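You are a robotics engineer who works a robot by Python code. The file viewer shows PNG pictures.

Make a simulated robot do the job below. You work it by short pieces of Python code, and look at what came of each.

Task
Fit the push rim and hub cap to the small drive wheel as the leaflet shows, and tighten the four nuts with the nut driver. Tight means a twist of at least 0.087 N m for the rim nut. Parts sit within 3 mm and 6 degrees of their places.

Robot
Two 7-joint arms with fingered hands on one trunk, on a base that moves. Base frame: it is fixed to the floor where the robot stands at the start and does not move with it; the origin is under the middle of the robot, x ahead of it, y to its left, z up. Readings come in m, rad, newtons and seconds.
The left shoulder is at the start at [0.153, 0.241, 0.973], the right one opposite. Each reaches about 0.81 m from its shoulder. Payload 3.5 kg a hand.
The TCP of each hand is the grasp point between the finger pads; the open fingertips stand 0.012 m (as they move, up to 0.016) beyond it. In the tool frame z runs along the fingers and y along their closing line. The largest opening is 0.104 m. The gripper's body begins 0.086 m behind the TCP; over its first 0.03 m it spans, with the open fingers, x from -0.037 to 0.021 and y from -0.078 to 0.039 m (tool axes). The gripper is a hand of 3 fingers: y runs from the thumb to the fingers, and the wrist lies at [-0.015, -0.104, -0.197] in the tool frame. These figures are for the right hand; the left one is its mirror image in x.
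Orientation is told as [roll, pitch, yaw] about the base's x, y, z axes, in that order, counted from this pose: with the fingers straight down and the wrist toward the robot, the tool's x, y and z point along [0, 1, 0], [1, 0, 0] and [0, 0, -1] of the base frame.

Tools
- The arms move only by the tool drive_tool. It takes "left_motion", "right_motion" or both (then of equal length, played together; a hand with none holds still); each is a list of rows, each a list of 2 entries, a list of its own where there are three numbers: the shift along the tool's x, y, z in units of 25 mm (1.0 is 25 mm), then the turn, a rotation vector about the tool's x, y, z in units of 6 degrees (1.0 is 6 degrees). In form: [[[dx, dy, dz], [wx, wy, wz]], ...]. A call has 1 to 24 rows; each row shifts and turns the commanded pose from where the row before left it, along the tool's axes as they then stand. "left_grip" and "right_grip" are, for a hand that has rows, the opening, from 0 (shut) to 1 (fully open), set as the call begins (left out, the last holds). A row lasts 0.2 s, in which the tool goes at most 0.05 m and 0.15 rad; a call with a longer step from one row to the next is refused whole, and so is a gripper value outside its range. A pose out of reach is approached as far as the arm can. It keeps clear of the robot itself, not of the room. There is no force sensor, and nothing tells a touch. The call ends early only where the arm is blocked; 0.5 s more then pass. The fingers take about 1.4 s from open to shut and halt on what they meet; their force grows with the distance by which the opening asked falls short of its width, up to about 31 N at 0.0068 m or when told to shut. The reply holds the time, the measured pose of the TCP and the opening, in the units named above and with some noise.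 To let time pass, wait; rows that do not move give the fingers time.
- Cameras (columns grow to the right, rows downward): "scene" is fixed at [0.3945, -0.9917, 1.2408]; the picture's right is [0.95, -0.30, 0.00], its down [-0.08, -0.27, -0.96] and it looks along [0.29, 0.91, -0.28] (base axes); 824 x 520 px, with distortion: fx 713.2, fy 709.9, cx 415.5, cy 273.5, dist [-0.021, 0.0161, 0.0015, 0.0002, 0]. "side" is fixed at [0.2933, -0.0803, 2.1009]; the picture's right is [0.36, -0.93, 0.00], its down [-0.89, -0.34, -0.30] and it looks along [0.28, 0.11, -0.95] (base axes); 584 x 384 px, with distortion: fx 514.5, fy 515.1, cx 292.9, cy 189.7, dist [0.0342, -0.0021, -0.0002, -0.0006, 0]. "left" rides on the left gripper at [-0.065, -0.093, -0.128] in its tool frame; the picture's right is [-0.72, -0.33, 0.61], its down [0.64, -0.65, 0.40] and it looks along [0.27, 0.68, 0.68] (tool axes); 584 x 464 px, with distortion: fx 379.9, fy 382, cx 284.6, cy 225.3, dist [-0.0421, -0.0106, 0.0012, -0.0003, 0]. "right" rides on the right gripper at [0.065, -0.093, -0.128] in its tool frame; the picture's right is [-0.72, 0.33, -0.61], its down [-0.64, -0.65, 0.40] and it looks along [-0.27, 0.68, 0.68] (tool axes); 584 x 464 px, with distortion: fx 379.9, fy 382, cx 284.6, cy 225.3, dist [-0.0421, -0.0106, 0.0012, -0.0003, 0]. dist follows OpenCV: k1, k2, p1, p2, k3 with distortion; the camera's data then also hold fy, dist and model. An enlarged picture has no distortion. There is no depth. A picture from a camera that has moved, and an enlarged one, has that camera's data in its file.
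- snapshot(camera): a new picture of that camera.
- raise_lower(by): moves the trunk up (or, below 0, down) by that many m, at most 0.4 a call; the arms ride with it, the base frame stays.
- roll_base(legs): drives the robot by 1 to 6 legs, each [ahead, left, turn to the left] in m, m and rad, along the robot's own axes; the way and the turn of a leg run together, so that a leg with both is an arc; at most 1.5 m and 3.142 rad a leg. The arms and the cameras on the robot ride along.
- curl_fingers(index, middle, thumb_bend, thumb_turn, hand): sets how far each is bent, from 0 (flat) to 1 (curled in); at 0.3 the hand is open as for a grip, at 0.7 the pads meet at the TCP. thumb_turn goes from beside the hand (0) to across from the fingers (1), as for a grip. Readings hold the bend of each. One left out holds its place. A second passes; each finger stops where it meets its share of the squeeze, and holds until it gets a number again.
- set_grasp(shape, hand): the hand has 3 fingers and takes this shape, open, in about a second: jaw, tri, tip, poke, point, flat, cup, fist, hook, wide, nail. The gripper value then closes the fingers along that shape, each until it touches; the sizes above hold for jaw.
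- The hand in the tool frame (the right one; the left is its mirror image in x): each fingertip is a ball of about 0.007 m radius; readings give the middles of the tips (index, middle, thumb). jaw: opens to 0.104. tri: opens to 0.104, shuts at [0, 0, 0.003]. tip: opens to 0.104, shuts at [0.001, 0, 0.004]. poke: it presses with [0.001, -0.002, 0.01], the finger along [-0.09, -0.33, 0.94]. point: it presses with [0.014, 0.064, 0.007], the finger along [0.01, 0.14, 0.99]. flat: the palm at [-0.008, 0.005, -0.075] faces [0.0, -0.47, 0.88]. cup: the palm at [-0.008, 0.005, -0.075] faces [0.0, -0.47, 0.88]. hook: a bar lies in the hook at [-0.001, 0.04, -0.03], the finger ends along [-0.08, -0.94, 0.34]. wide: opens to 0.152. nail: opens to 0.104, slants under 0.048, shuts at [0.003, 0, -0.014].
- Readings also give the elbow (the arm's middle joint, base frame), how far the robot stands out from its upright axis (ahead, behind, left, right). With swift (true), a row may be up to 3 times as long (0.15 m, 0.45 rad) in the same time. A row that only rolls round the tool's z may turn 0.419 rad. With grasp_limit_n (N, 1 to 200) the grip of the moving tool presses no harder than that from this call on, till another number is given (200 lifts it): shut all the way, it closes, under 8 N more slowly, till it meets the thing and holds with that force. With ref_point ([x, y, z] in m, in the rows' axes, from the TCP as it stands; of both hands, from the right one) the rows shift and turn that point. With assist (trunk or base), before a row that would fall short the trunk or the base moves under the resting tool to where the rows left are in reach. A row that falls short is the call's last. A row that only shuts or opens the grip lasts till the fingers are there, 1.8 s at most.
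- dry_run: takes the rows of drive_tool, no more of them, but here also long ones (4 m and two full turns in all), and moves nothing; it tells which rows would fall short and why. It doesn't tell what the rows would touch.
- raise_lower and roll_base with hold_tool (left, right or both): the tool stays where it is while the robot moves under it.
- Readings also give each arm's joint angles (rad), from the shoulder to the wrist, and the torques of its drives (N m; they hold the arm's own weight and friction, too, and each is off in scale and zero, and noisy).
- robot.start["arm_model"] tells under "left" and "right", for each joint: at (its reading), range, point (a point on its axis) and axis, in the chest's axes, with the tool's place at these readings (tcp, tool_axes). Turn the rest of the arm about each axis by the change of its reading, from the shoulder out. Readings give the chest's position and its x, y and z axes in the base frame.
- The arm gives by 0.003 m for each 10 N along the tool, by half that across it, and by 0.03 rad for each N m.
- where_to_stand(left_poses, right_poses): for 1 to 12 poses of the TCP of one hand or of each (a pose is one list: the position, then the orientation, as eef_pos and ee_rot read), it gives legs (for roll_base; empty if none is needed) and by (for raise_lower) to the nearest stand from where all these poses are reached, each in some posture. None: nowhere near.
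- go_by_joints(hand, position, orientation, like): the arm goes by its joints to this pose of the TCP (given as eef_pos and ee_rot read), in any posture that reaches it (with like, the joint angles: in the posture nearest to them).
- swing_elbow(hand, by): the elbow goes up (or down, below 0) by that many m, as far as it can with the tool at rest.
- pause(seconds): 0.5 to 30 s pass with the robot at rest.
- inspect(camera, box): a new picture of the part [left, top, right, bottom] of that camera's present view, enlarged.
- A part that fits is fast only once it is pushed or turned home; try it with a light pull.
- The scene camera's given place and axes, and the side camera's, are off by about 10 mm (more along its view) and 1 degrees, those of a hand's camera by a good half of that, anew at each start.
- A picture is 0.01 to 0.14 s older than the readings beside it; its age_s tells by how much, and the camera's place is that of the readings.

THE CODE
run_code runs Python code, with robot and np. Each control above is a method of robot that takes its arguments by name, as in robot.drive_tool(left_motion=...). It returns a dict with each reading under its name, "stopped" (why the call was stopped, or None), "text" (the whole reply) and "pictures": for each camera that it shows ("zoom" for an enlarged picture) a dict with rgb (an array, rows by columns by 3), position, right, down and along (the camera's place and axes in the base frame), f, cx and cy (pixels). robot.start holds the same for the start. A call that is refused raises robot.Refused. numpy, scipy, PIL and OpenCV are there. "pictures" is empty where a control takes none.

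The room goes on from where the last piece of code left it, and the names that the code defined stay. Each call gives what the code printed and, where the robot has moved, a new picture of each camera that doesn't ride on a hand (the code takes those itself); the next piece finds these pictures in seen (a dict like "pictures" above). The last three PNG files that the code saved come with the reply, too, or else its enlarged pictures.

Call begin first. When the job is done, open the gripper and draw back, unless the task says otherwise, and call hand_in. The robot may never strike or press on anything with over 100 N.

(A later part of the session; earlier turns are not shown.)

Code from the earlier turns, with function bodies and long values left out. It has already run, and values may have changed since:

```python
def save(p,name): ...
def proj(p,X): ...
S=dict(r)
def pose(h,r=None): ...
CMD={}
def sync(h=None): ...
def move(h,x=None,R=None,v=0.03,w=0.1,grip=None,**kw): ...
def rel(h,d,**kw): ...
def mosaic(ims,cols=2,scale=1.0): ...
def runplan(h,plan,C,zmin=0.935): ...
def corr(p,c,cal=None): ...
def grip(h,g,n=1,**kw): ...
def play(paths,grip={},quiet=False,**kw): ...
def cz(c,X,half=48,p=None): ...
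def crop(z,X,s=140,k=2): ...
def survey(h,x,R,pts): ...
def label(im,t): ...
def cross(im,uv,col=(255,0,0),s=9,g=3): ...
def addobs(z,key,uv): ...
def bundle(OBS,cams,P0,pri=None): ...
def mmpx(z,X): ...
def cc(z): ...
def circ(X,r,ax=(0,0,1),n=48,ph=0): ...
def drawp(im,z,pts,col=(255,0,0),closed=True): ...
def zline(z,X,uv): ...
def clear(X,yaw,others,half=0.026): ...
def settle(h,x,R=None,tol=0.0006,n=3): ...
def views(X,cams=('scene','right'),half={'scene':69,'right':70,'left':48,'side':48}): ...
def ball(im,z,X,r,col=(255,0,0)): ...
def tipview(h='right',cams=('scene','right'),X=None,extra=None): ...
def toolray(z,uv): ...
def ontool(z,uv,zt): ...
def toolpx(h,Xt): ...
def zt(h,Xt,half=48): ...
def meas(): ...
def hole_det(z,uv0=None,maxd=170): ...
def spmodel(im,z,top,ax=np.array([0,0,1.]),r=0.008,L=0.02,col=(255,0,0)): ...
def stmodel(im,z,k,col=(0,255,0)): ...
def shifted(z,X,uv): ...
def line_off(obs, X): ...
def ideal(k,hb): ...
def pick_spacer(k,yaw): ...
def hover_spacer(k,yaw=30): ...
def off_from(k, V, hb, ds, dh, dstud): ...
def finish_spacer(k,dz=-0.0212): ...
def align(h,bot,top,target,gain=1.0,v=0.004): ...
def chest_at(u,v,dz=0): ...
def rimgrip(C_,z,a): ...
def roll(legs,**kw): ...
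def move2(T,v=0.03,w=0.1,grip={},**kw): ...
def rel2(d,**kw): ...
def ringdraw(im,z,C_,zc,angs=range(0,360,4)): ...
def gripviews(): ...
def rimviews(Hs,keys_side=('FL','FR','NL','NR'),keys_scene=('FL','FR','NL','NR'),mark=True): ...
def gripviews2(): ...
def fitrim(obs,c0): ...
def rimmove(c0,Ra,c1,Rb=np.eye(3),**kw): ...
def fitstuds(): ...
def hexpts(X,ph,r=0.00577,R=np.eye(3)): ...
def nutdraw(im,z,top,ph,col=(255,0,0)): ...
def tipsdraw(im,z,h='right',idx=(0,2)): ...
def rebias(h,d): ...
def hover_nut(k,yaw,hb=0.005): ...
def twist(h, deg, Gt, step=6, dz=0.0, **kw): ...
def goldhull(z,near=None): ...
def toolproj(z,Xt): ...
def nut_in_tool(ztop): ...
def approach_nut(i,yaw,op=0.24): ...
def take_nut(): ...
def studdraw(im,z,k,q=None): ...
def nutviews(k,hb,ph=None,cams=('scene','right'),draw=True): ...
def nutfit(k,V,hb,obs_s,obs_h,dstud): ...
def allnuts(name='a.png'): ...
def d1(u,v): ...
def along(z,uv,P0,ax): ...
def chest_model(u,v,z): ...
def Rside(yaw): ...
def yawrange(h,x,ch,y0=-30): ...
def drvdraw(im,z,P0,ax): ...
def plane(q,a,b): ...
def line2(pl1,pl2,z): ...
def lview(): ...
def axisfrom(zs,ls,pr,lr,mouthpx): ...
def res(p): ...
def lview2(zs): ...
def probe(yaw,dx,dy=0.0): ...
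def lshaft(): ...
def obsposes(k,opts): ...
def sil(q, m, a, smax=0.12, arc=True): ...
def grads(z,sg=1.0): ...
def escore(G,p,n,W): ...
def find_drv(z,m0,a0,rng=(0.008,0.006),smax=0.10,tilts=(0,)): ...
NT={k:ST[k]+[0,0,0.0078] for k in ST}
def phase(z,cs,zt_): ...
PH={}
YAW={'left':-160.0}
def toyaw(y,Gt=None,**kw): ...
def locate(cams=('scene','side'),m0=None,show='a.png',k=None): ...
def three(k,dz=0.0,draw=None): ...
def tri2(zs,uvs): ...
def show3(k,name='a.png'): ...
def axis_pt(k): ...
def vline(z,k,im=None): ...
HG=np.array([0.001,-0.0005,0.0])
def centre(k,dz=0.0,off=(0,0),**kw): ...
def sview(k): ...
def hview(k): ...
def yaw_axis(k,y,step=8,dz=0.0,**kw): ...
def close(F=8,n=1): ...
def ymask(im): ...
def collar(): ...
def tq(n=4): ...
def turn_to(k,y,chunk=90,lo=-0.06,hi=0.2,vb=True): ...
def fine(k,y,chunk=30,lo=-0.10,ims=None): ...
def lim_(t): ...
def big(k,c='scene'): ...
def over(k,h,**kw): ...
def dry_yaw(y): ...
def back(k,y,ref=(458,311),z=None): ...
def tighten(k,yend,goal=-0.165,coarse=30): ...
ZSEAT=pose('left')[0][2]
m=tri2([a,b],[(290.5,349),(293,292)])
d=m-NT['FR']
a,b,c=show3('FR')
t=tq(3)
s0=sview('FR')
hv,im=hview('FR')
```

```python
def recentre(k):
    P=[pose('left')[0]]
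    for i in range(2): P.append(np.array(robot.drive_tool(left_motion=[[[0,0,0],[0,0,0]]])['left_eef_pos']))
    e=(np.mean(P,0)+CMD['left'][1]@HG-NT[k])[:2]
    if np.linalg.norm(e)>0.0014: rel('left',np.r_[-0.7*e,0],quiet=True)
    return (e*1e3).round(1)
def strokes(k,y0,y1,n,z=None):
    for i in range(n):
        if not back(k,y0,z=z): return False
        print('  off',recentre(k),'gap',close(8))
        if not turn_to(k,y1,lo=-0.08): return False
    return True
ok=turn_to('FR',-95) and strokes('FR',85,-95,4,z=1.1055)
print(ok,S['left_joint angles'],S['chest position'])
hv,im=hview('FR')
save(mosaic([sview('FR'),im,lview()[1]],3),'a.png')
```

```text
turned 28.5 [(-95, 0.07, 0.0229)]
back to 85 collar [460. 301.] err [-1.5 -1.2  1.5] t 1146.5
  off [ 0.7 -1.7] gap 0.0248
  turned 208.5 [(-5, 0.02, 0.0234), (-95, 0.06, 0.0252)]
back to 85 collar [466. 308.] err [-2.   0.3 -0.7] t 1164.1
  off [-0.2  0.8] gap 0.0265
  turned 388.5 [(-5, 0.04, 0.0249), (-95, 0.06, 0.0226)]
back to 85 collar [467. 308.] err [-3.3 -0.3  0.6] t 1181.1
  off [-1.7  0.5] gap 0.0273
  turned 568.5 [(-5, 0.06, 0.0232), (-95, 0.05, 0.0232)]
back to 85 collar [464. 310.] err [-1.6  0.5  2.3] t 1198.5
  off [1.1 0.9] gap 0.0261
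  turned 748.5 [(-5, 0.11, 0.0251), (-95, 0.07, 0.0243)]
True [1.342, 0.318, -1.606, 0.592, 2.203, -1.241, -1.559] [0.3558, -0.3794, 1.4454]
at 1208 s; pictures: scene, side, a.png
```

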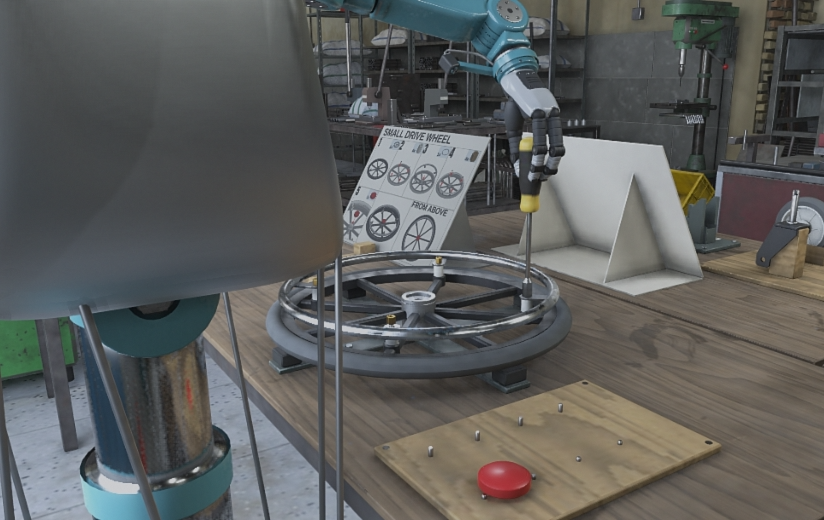

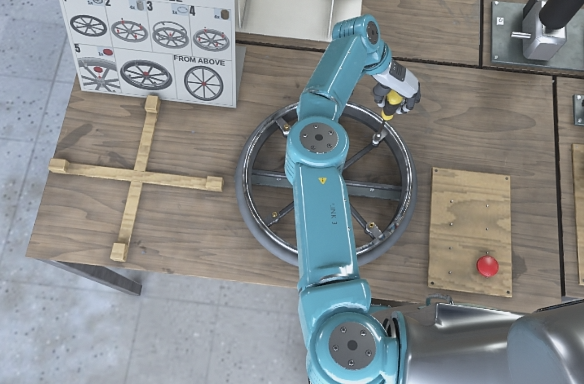

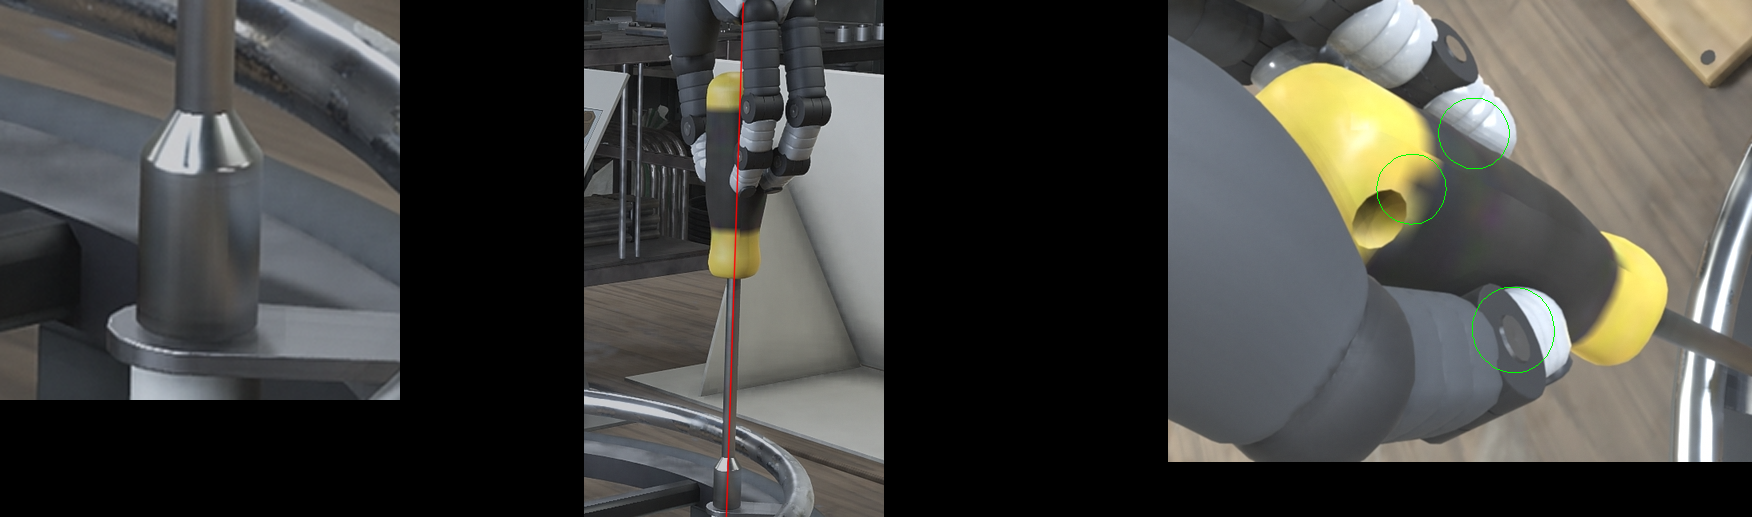

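```python
ok=strokes('FR',85,-95,5,z=1.1035)
print(ok,S['left_joint angles'],S['chest position'])
hv,im=hview('FR')
save(mosaic([sview('FR'),im,lview()[1]],3),'a.png')
```

```text
back to 85 collar [456. 303.] err [-2.   0.2  0.9] t 1215.7
  off [ 0.1 -0.1] gap 0.0281
  turned 928.5 [(-5, 0.02, 0.0251), (-95, 0.1, 0.0249)]
back to 85 collar [460. 298.] err [-1.8 -0.4  1.2] t 1232.7
  off [ 0.3 -0.8] gap 0.026
  turned 1108.5 [(-5, 0.07, 0.0256), (-95, 0.05, 0.0256)]
back to 85 collar [457. 302.] err [-2.1 -0.7 -0.3] t 1250.0
  off [-0.1 -0.9] gap 0.025
  turned 1288.5 [(-5, 0.01, 0.0234), (-95, 0.03, 0.0232)]
back to 85 collar [457. 298.] err [-2.1 -0.4 -0.5] t 1266.7
  off [-0.1 -0.8] gap 0.0267
  turned 1468.5 [(-5, 0.0, 0.0243), (-95, 0.05, 0.0243)]
back to 85 collar [450. 295.] err [-1.3 -2.3  1.7] t 1283.4
  off [ 0.9 -2.4] gap 0.0234
  turned 1648.5 [(-5, -0.03, 0.0224), (-95, -0.05, 0.0229)]
True [1.312, 0.281, -1.532, 0.511, 2.15, -1.274, -1.587] [0.355, -0.3791, 1.449]
at 1293 s; pictures: scene, side, a.png
```

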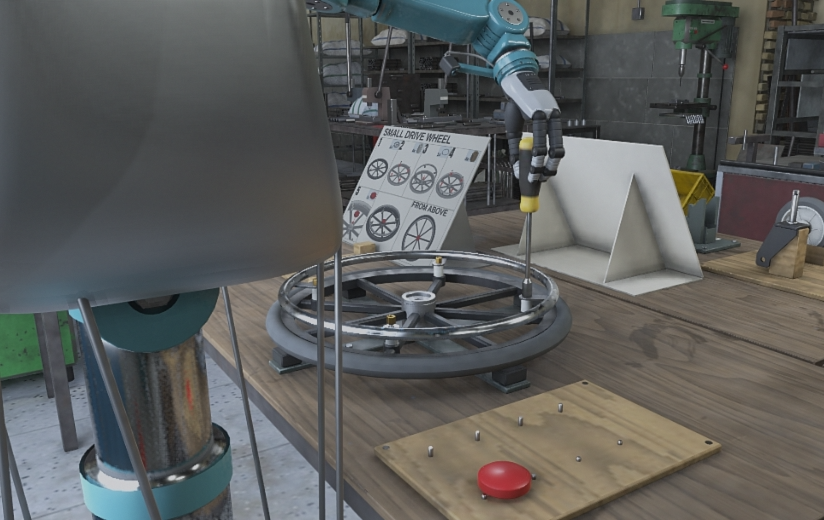

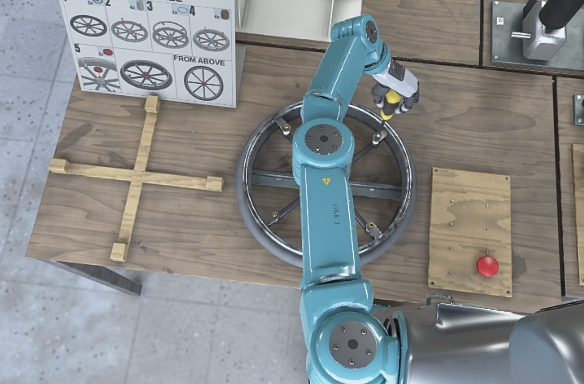

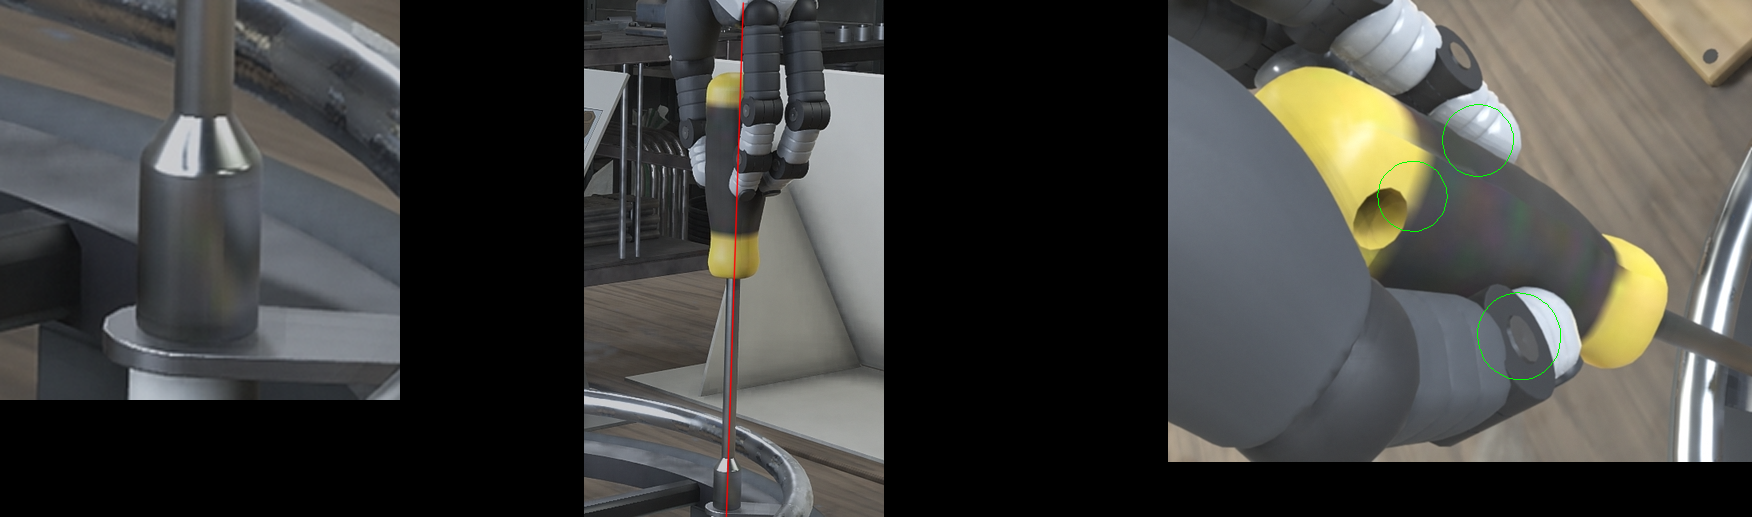

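```python
assert back('FR',85);print(recentre('FR'),'free',tq(4).round(3))
print('gap',close(9));grip('left',0.0,n=2,grasp_limit_n=13)
print(tighten('FR',-92,coarse=20));hv,im=hview('FR');save(mosaic([sview('FR'),im],2),'b.png')
```

```text
back to 85 collar [456. 304.] err [-0.6 -1.9  0.6] t 1300.5
[ 0.8 -0.3] free [15.76  -0.958  3.542 -0.26  -0.465 -0.328  0.04 ]
gap 0.0273
  yaw 65 turned 1668.5 tq [-0.905 -0.567 -0.038] gap 0.0243 [(-0.0085, 0.0202), (0.0086, 0.0195), (-0.0007, -0.0189)]
  yaw 45 turned 1688.5 tq [-0.938 -0.457 -0.065] gap 0.0243 [(-0.0085, 0.0202), (0.0089, 0.0187), (0.0004, -0.0189)]
  yaw 36 turned 1697.5 tq [-0.945 -0.427 -0.102] gap 0.0243 [(-0.0085, 0.0202), (0.0089, 0.0187), (0.0004, -0.0189)]
  yaw 27 turned 1706.5 tq [-0.85  -0.292 -0.112] gap 0.0243 [(-0.0085, 0.0202), (0.0089, 0.0187), (0.0004, -0.0189)]
  yaw 18 turned 1715.5 tq [-0.805 -0.235 -0.15 ] gap 0.0224 [(-0.0085, 0.0199), (0.0089, 0.0187), (0.0002, -0.0188)]
  yaw 9 turned 1724.5 tq [-0.65  -0.03  -0.145] gap 0.0228 [(-0.0085, 0.0199), (0.0089, 0.0187), (0.0002, -0.0188)]
  yaw 0 turned 1733.5 tq [-0.405  0.068 -0.215] gap 0.0234 [(-0.0074, 0.0213), (0.0089, 0.0187), (-0.0013, -0.0186)]
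True
at 1325 s; pictures: scene, side, a.png, b.png
```

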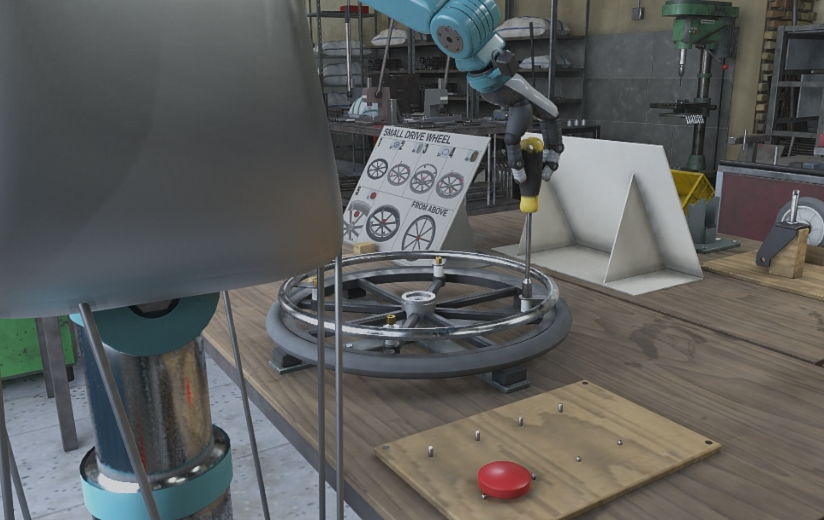

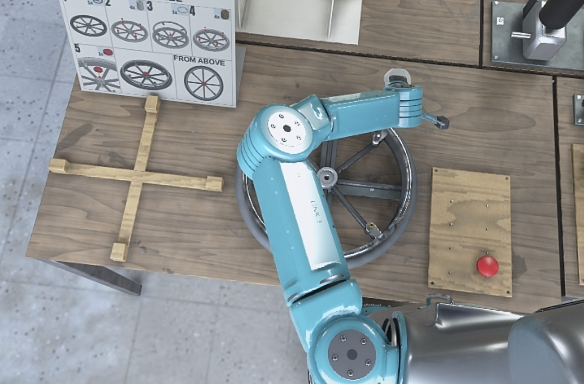

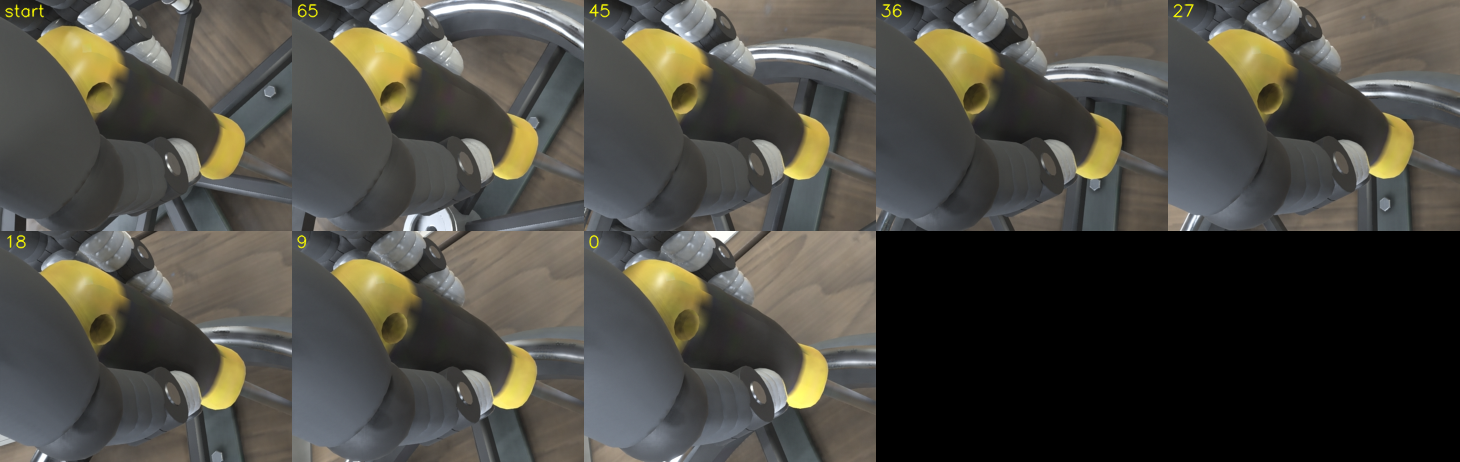

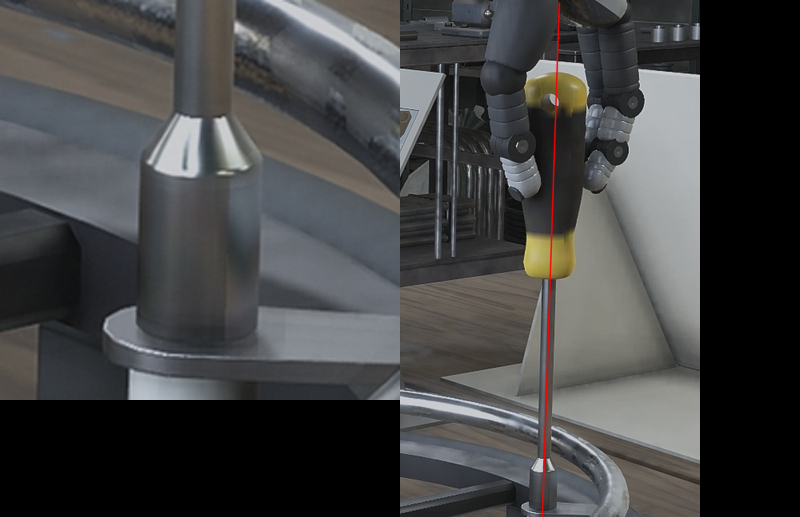

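```python
yaw_axis('FR',YAW['left']+9,quiet=True,step=3);print('eased',tq(4).round(3))
rel('left',[0,0,0.0025],v=0.001,quiet=True);print('lifted',tq(4).round(3));s0=sview('FR')
ims=[lim_('lifted')]
for i in range(4):
    y1=YAW['left']-4;yaw_axis('FR',y1,quiet=True,step=2);t=tq(6);print(y1,t.round(3),[tuple(p[:2]) for p in S['left_fingertips']]);ims.append(lim_(str(y1)))
    if t[6]<-0.15:break
save(mosaic(ims,5),'a.png');save(mosaic([s0,sview('FR')],2),'b.png')
```

```text
eased [15.81   0.245  6.602 -0.395 -0.695 -0.072 -0.085]
lifted [18.062 -0.112  8.205 -0.672 -1.09   0.032  0.04 ]
5 [17.667 -0.262  8.003 -0.383 -0.963  0.138 -0.007] [(-0.0087, 0.0201), (0.0095, 0.0192), (-0.0012, -0.0188)]
1 [17.942 -0.353  8.143 -0.873 -1.102  0.207 -0.058] [(-0.0088, 0.0205), (0.0097, 0.0182), (-0.002, -0.0183)]
-3 [18.858 -0.082  8.652 -0.843 -1.142  0.312 -0.117] [(-0.0083, 0.0199), (0.0088, 0.0186), (-0.0011, -0.0192)]
-7 [19.037 -0.087  9.078 -1.02  -1.143  0.448 -0.128] [(-0.0083, 0.0199), (0.0088, 0.0186), (-0.0011, -0.0192)]
at 1338 s; pictures: scene, side, a.png, b.png
```

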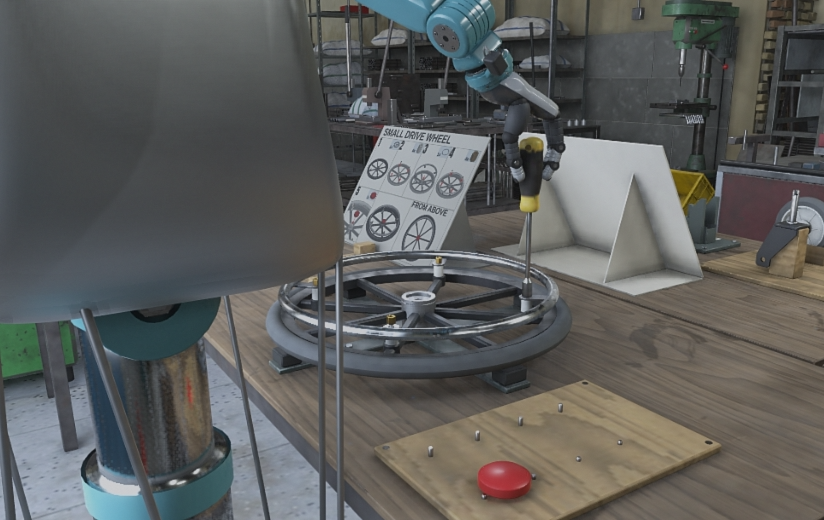

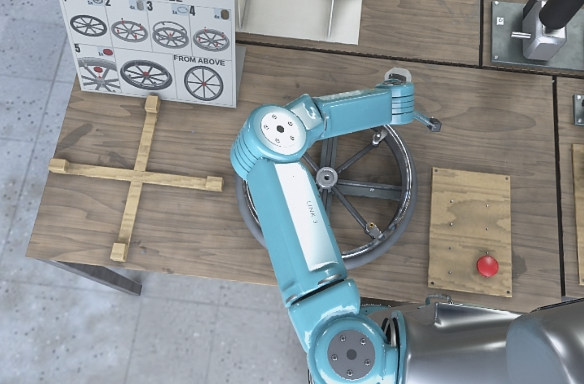

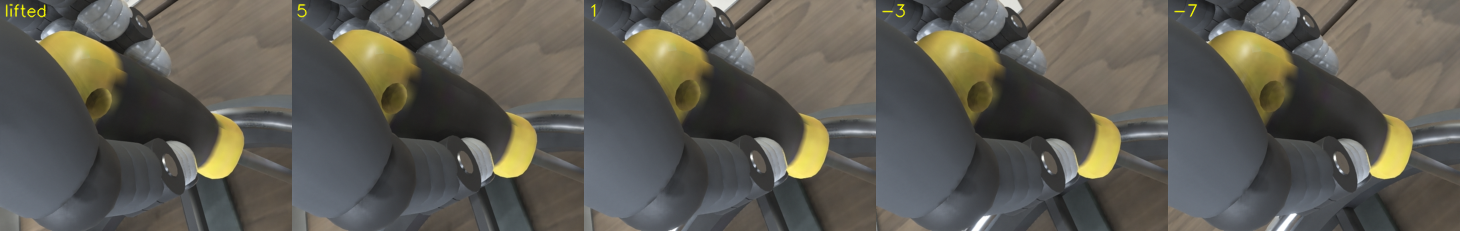

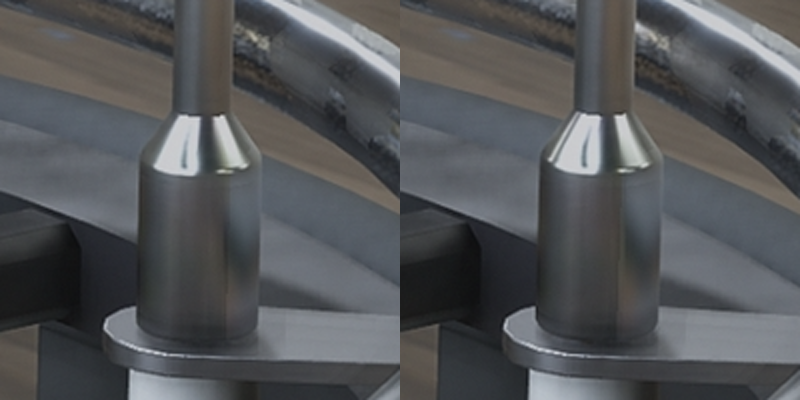

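```python
def lift_off(k,unwind=12,zg=1.1035):
    global ZSEAT
    grip('left',0.36,n=2);grip('left',0.55,n=2);print('free',tq(4).round(3))
    yaw_axis(k,YAW['left']+unwind,quiet=True);move('left',np.r_[CMD['left'][0][:2],zg],quiet=True);recentre(k)
    c,z=collar();print(c);assert c is not None and np.linalg.norm(c-np.array([455,305]))<24
    print(close(9));grip('left',0.0,n=2,grasp_limit_n=14);print(S['left_finger_gap'],S['left_fingertips'],YAW)
    ZSEAT=pose('left')[0][2];print('z seated',ZSEAT);i2=lim_('grip')
    rel('left',[0,0,0.005],v=0.0017);t=tq(2);print(t.round(2));s1=sview(k)
    return i2,s1
i2,s1=lift_off('FR')
save(mosaic([s1,i2,lim_('5mm')],3),'a.png')
```

```text
free [14.222 -0.375  6.248 -0.24  -0.33   0.238  0.03 ]
[456.8273 299.7149]
0.026
0.0233 [[-0.0093, 0.0191, 0.004], [0.0091, 0.0182, 0.0049], [-0.0007, -0.0201, 0.0035]] {'left': 5}
z seated 1.1038
left at [ 0.8546 -0.0963  1.1088] [-0.001, 0.002, 0.344] err mm [-2.3 -1.9  0.3] deg [-0.09  0.09  0.71] gap 0.0234
[14.9  -0.07  6.52 -0.25 -0.48  0.13  0.05]
at 1349 s; pictures: scene, side, a.png
```

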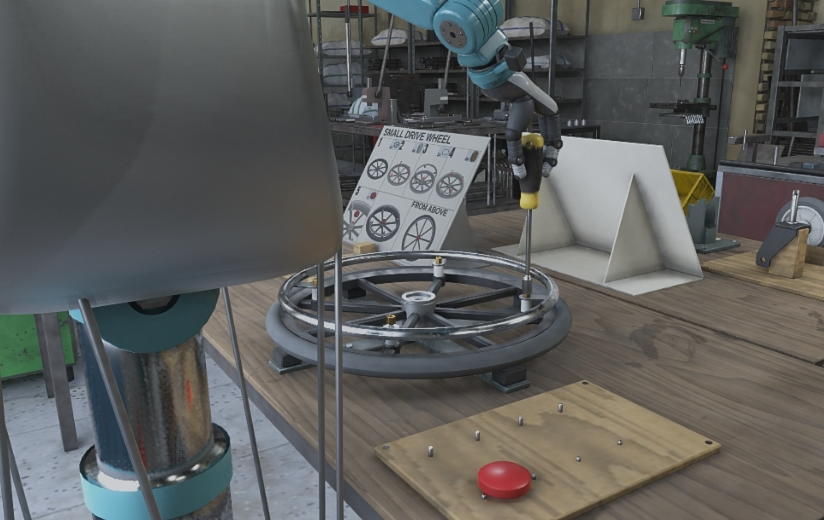

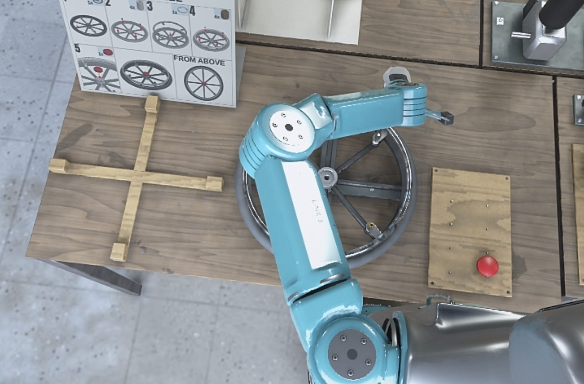

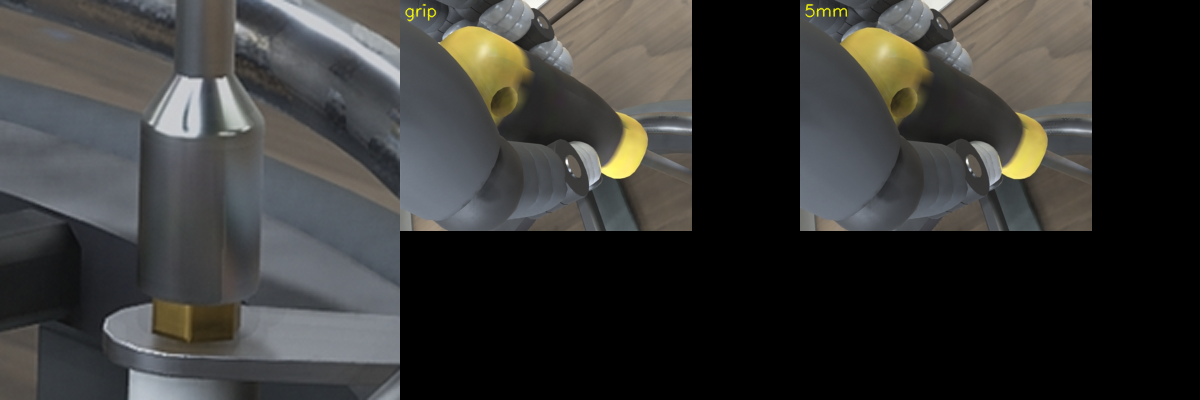

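```python
rel('left',[0,0,0.014],v=0.003,quiet=True);rel('left',[0,0,0.035],v=0.007,quiet=True)
NT['FR']=np.r_[NT['FR'][:2],0.9315];MT=np.array([0.001,-0.0005,ZSEAT-0.9215])
ZN=[big('FR')]
roll([[-0.06,0,0]]);sync()
ZN+=[big('NR'),big('NL')]
save(mosaic(ZN,3),'a.png');print(YAW)
```

```text
base [ 0.1877 -0.4505] -0.59 None chest axes: [[0.972, 0.2348, -0.014], [-0.2348, 0.972, 0.0], [0.0136, 0.0033, 0.9999]]
left [-3.5 -2.4 -1.2]
right [ 3.4 -1.6 -1.6]
{'left': 5}
at 1353 s; pictures: scene, side, a.png
```

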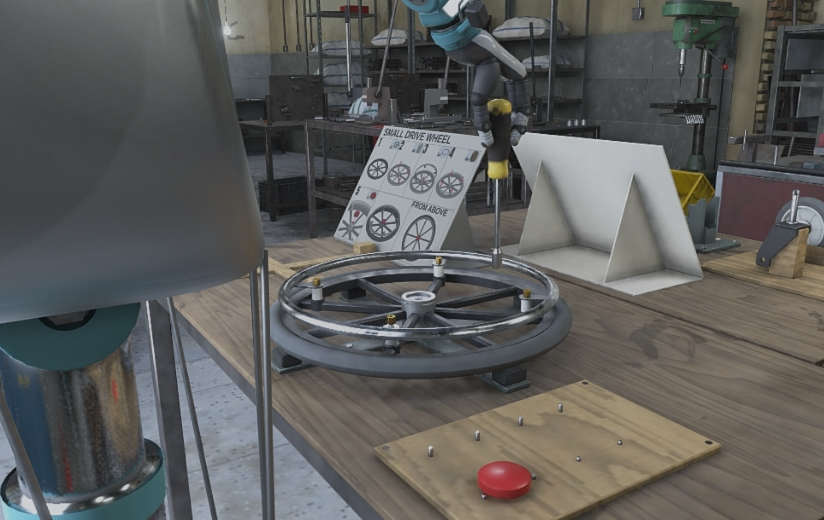

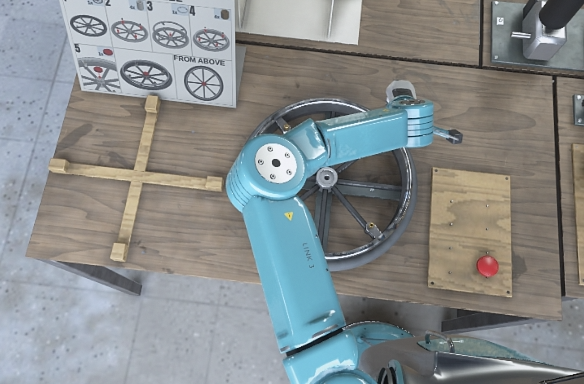

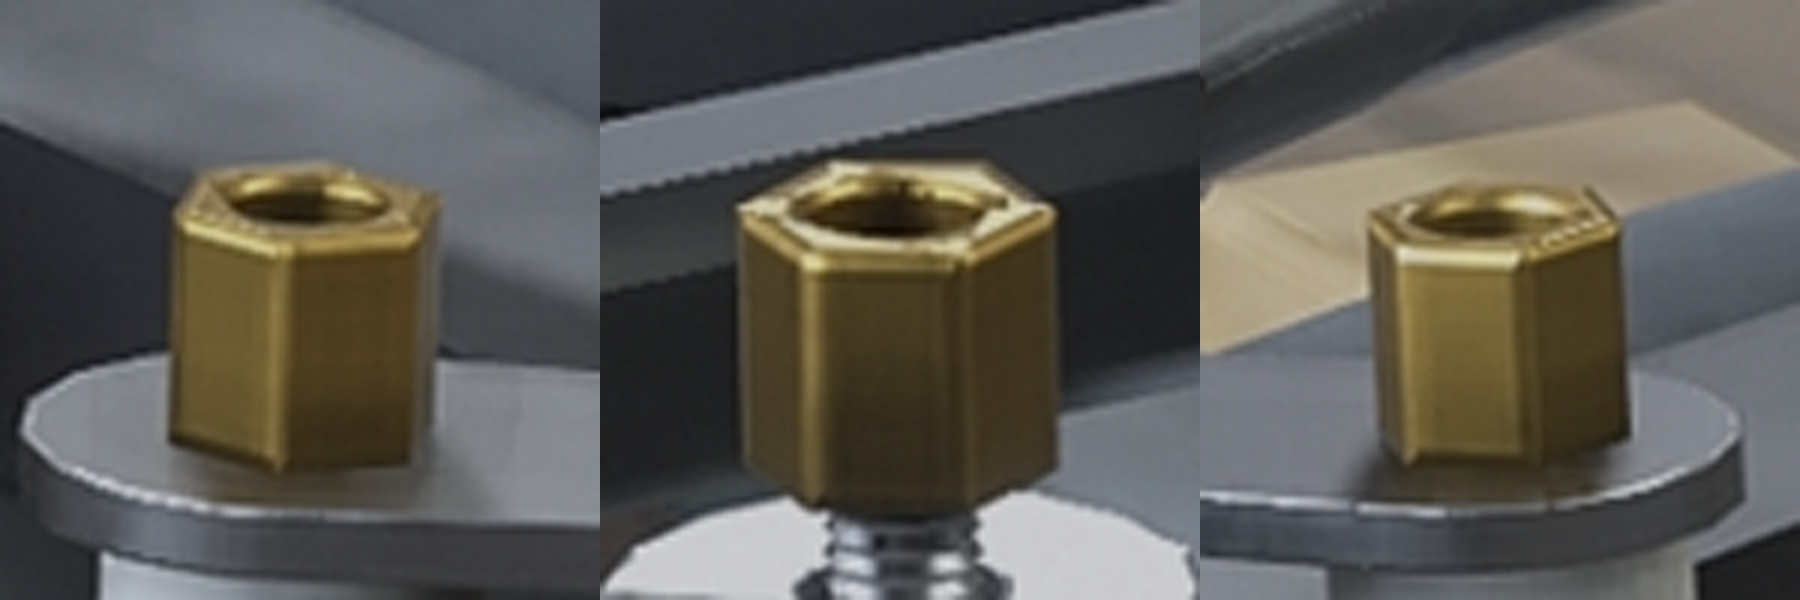

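```python
PH['FR']=39.8
over('NR',0.04,v=0.02)
toyaw(-127.5,quiet=True)
over('NR',0.005,v=0.006)
print(S['left_joint angles'])
a,b,c=show3('NR')
```

```text
left at [ 0.6322 -0.1521  1.1604] [0.001, 0.0, 0.335] err mm [-1.1 -0.4  1.2] deg [0.05 0.02 0.19] gap 0.0234
left at [ 0.6317 -0.1524  1.1246] [0.004, -0.001, -1.982] err mm [ 0.3 -1.4  0.4] deg [-0.14 -0.19 -0.06] gap 0.0234
[1.504, 0.7, -1.859, 1.552, 2.206, -1.164, -1.609]
at 1362 s; pictures: scene, side, a.png
```

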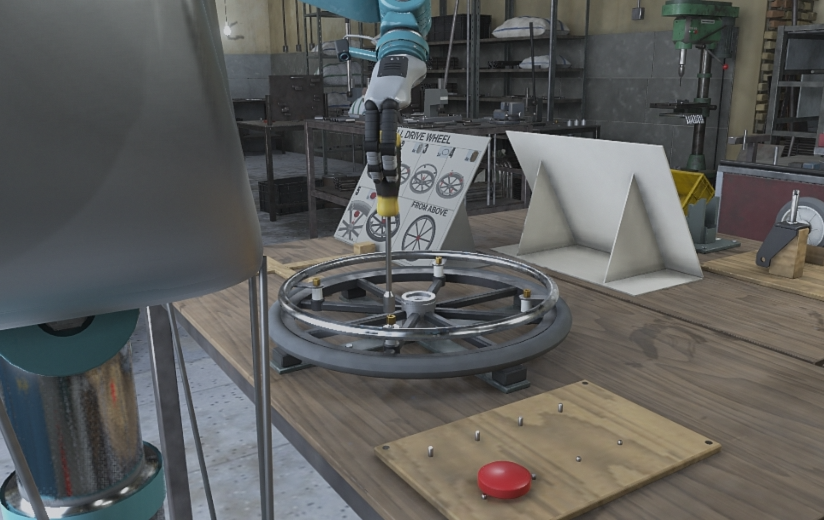

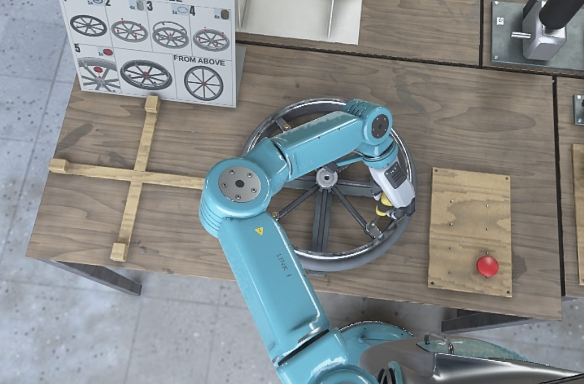

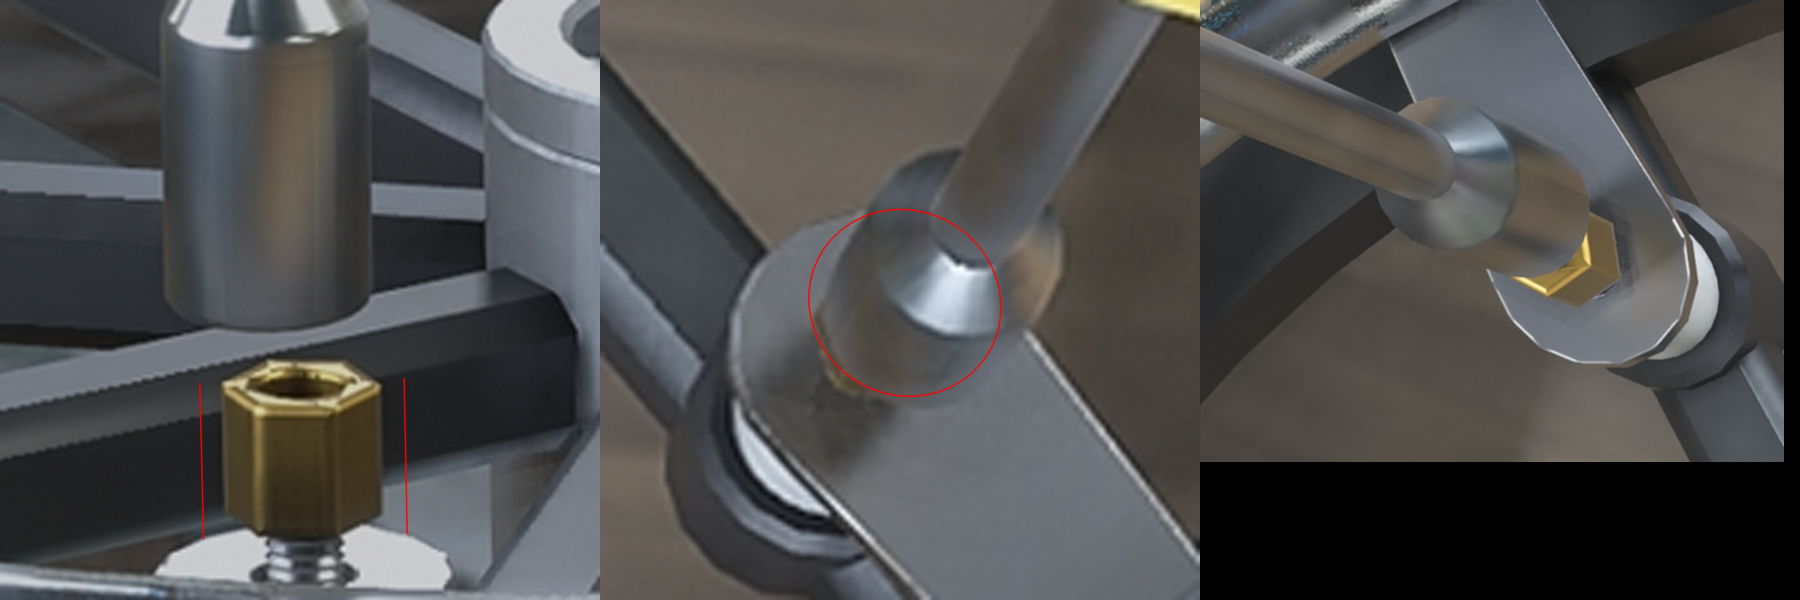

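```python
m=tri2([a,b],[(268,298),(320,314)]);d=m-NT['NR'];print(d*1e3,proj(cc(a),m),proj(cc(b),m))
rel('left',[-d[0],-d[1],-0.0035])
a,b,c=show3('NR')
```

```text
[-2.5551 -0.9516  6.9312] [269.219  297.5835] [319.3995 315.0551]
left at [ 0.6328 -0.1479  1.1221] [0.004, -0.003, -1.982] err mm [-1.2  2.2  1.4] deg [-0.25 -0.14 -0.06] gap 0.0234
at 1363 s; pictures: scene, side, a.png
```

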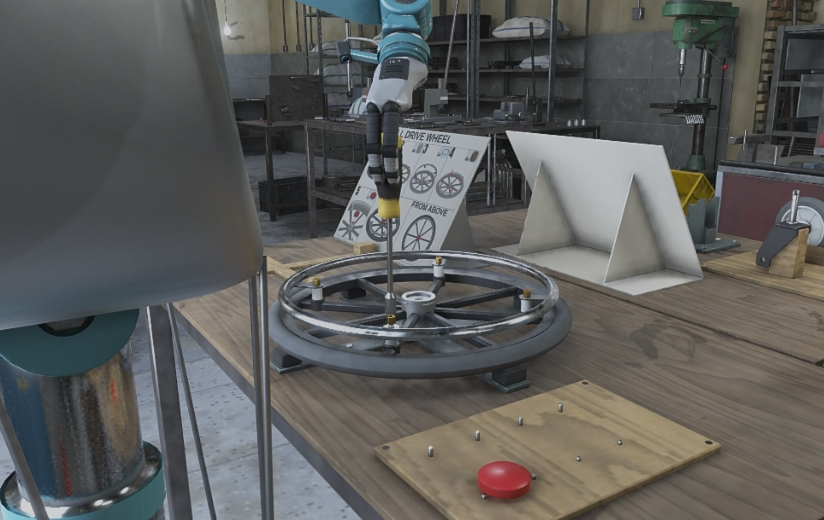

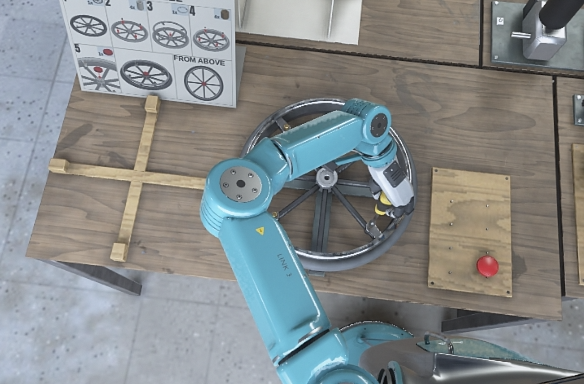

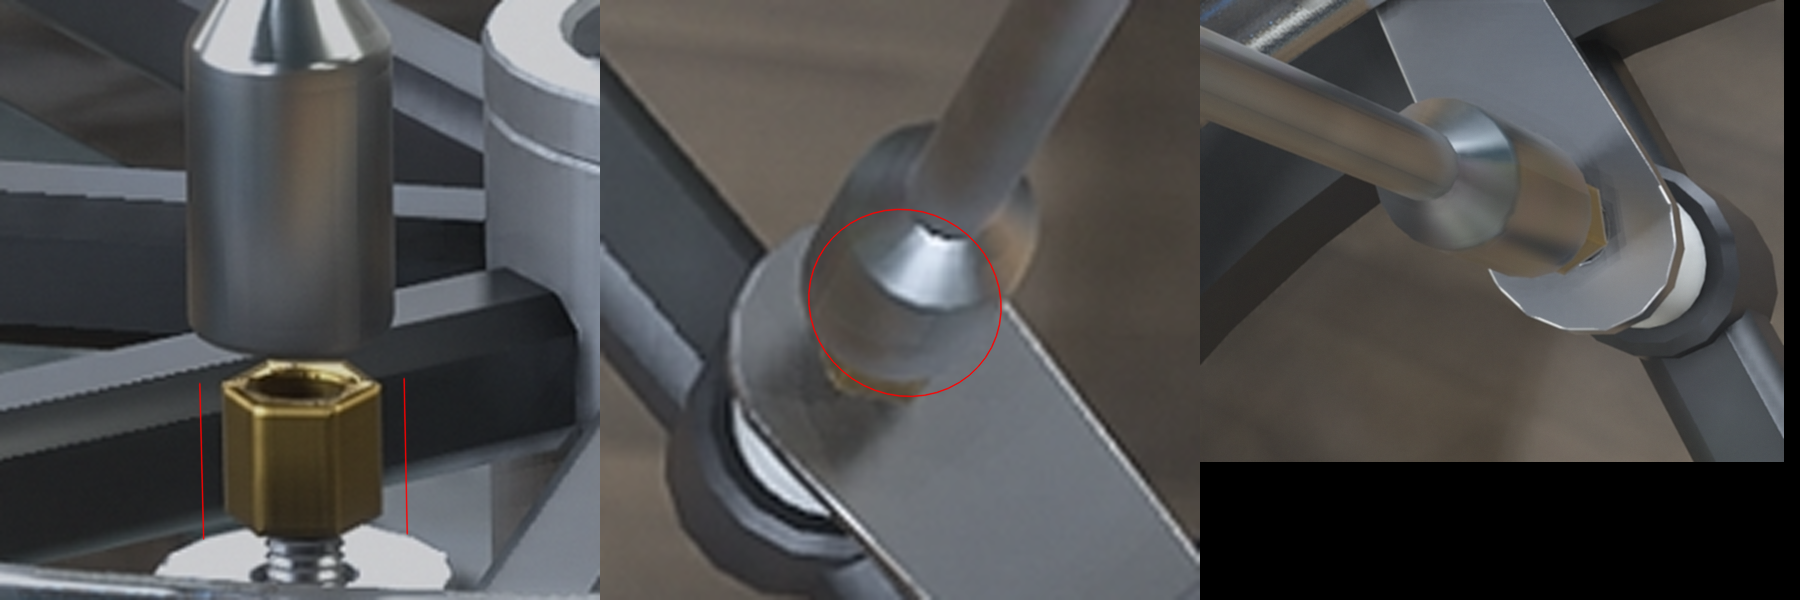

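```python
m=tri2([a,b],[(291,321),(297,286)]);d=m-NT['NR'];print(d*1e3,proj(cc(a),m),proj(cc(b),m))
rel('left',[-d[0]*0.8,-d[1]*0.8,-0.0025])
a,b,c=show3('NR')
```

```text
[-0.2751  1.2079  4.1961] [291.9532 320.6737] [296.5292 286.8256]
left at [ 0.6338 -0.1499  1.1207] [0.004, -0.001, -1.982] err mm [-0.4  1.1  2.5] deg [-0.14 -0.19 -0.06] gap 0.0234
at 1363 s; pictures: scene, side, a.png
```

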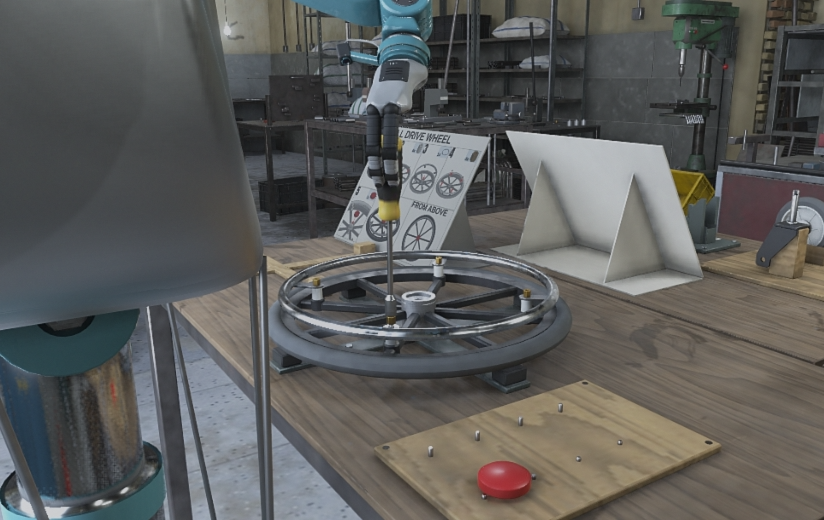

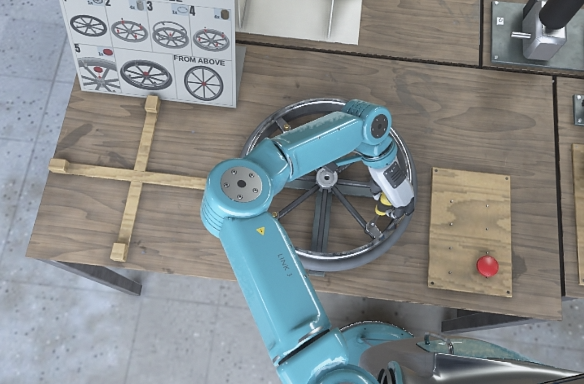

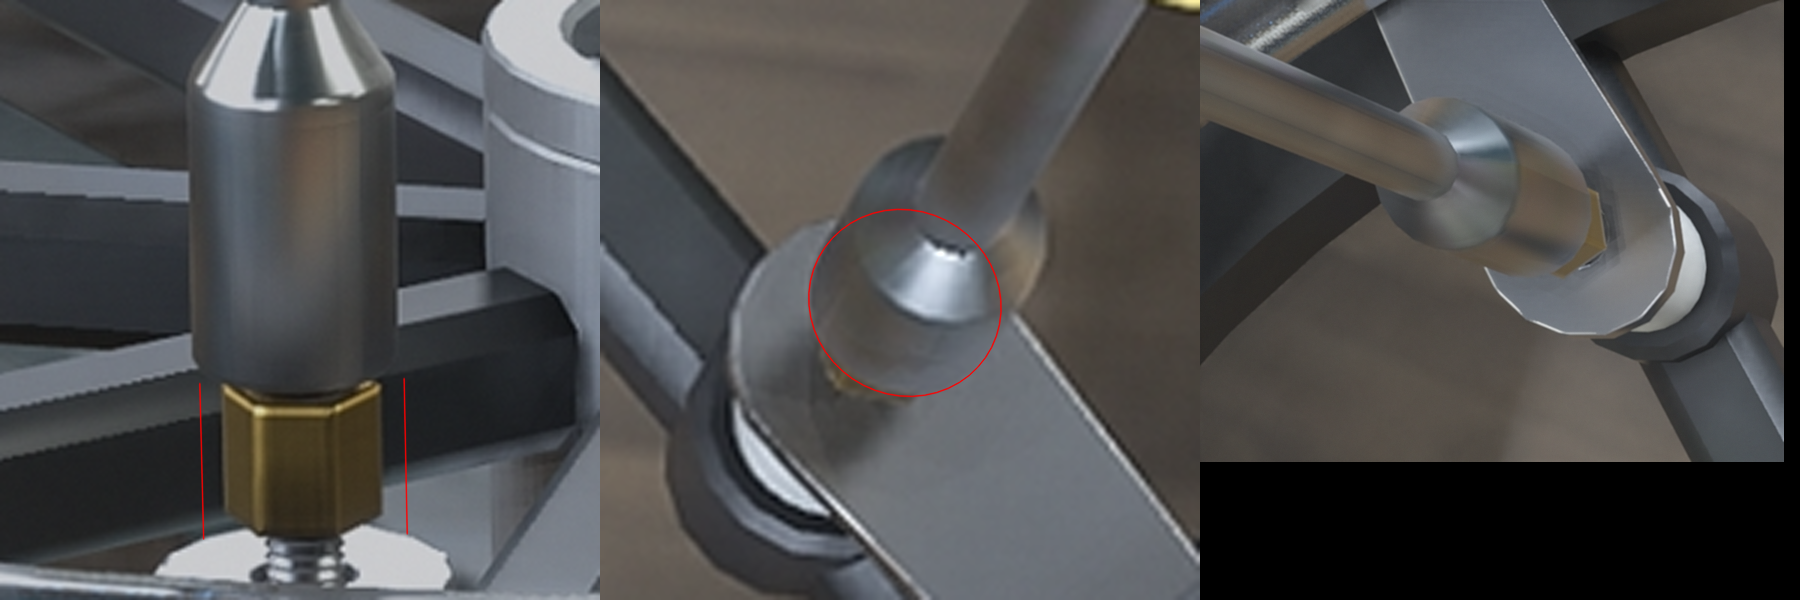

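```python
m=tri2([a,b],[(295,360),(305,301)]);d=m-NT['NR'];print(d*1e3)
rel('left',[-d[0],-d[1],0],quiet=True)
rel('left',[0,0,-0.0045],v=0.0012)
a,b,c=show3('NR');print(tq(3).round(2))
```

```text
[-0.3893  0.0946  1.5761]
left at [ 0.6342 -0.1503  1.1156] [0.004, -0.001, -1.982] err mm [-0.4  0.8  1.9] deg [-0.14 -0.19 -0.06] gap 0.0234
[12.61 -0.67  6.37  0.37  0.65 -0.09  0.02]
at 1365 s; pictures: scene, side, a.png
```

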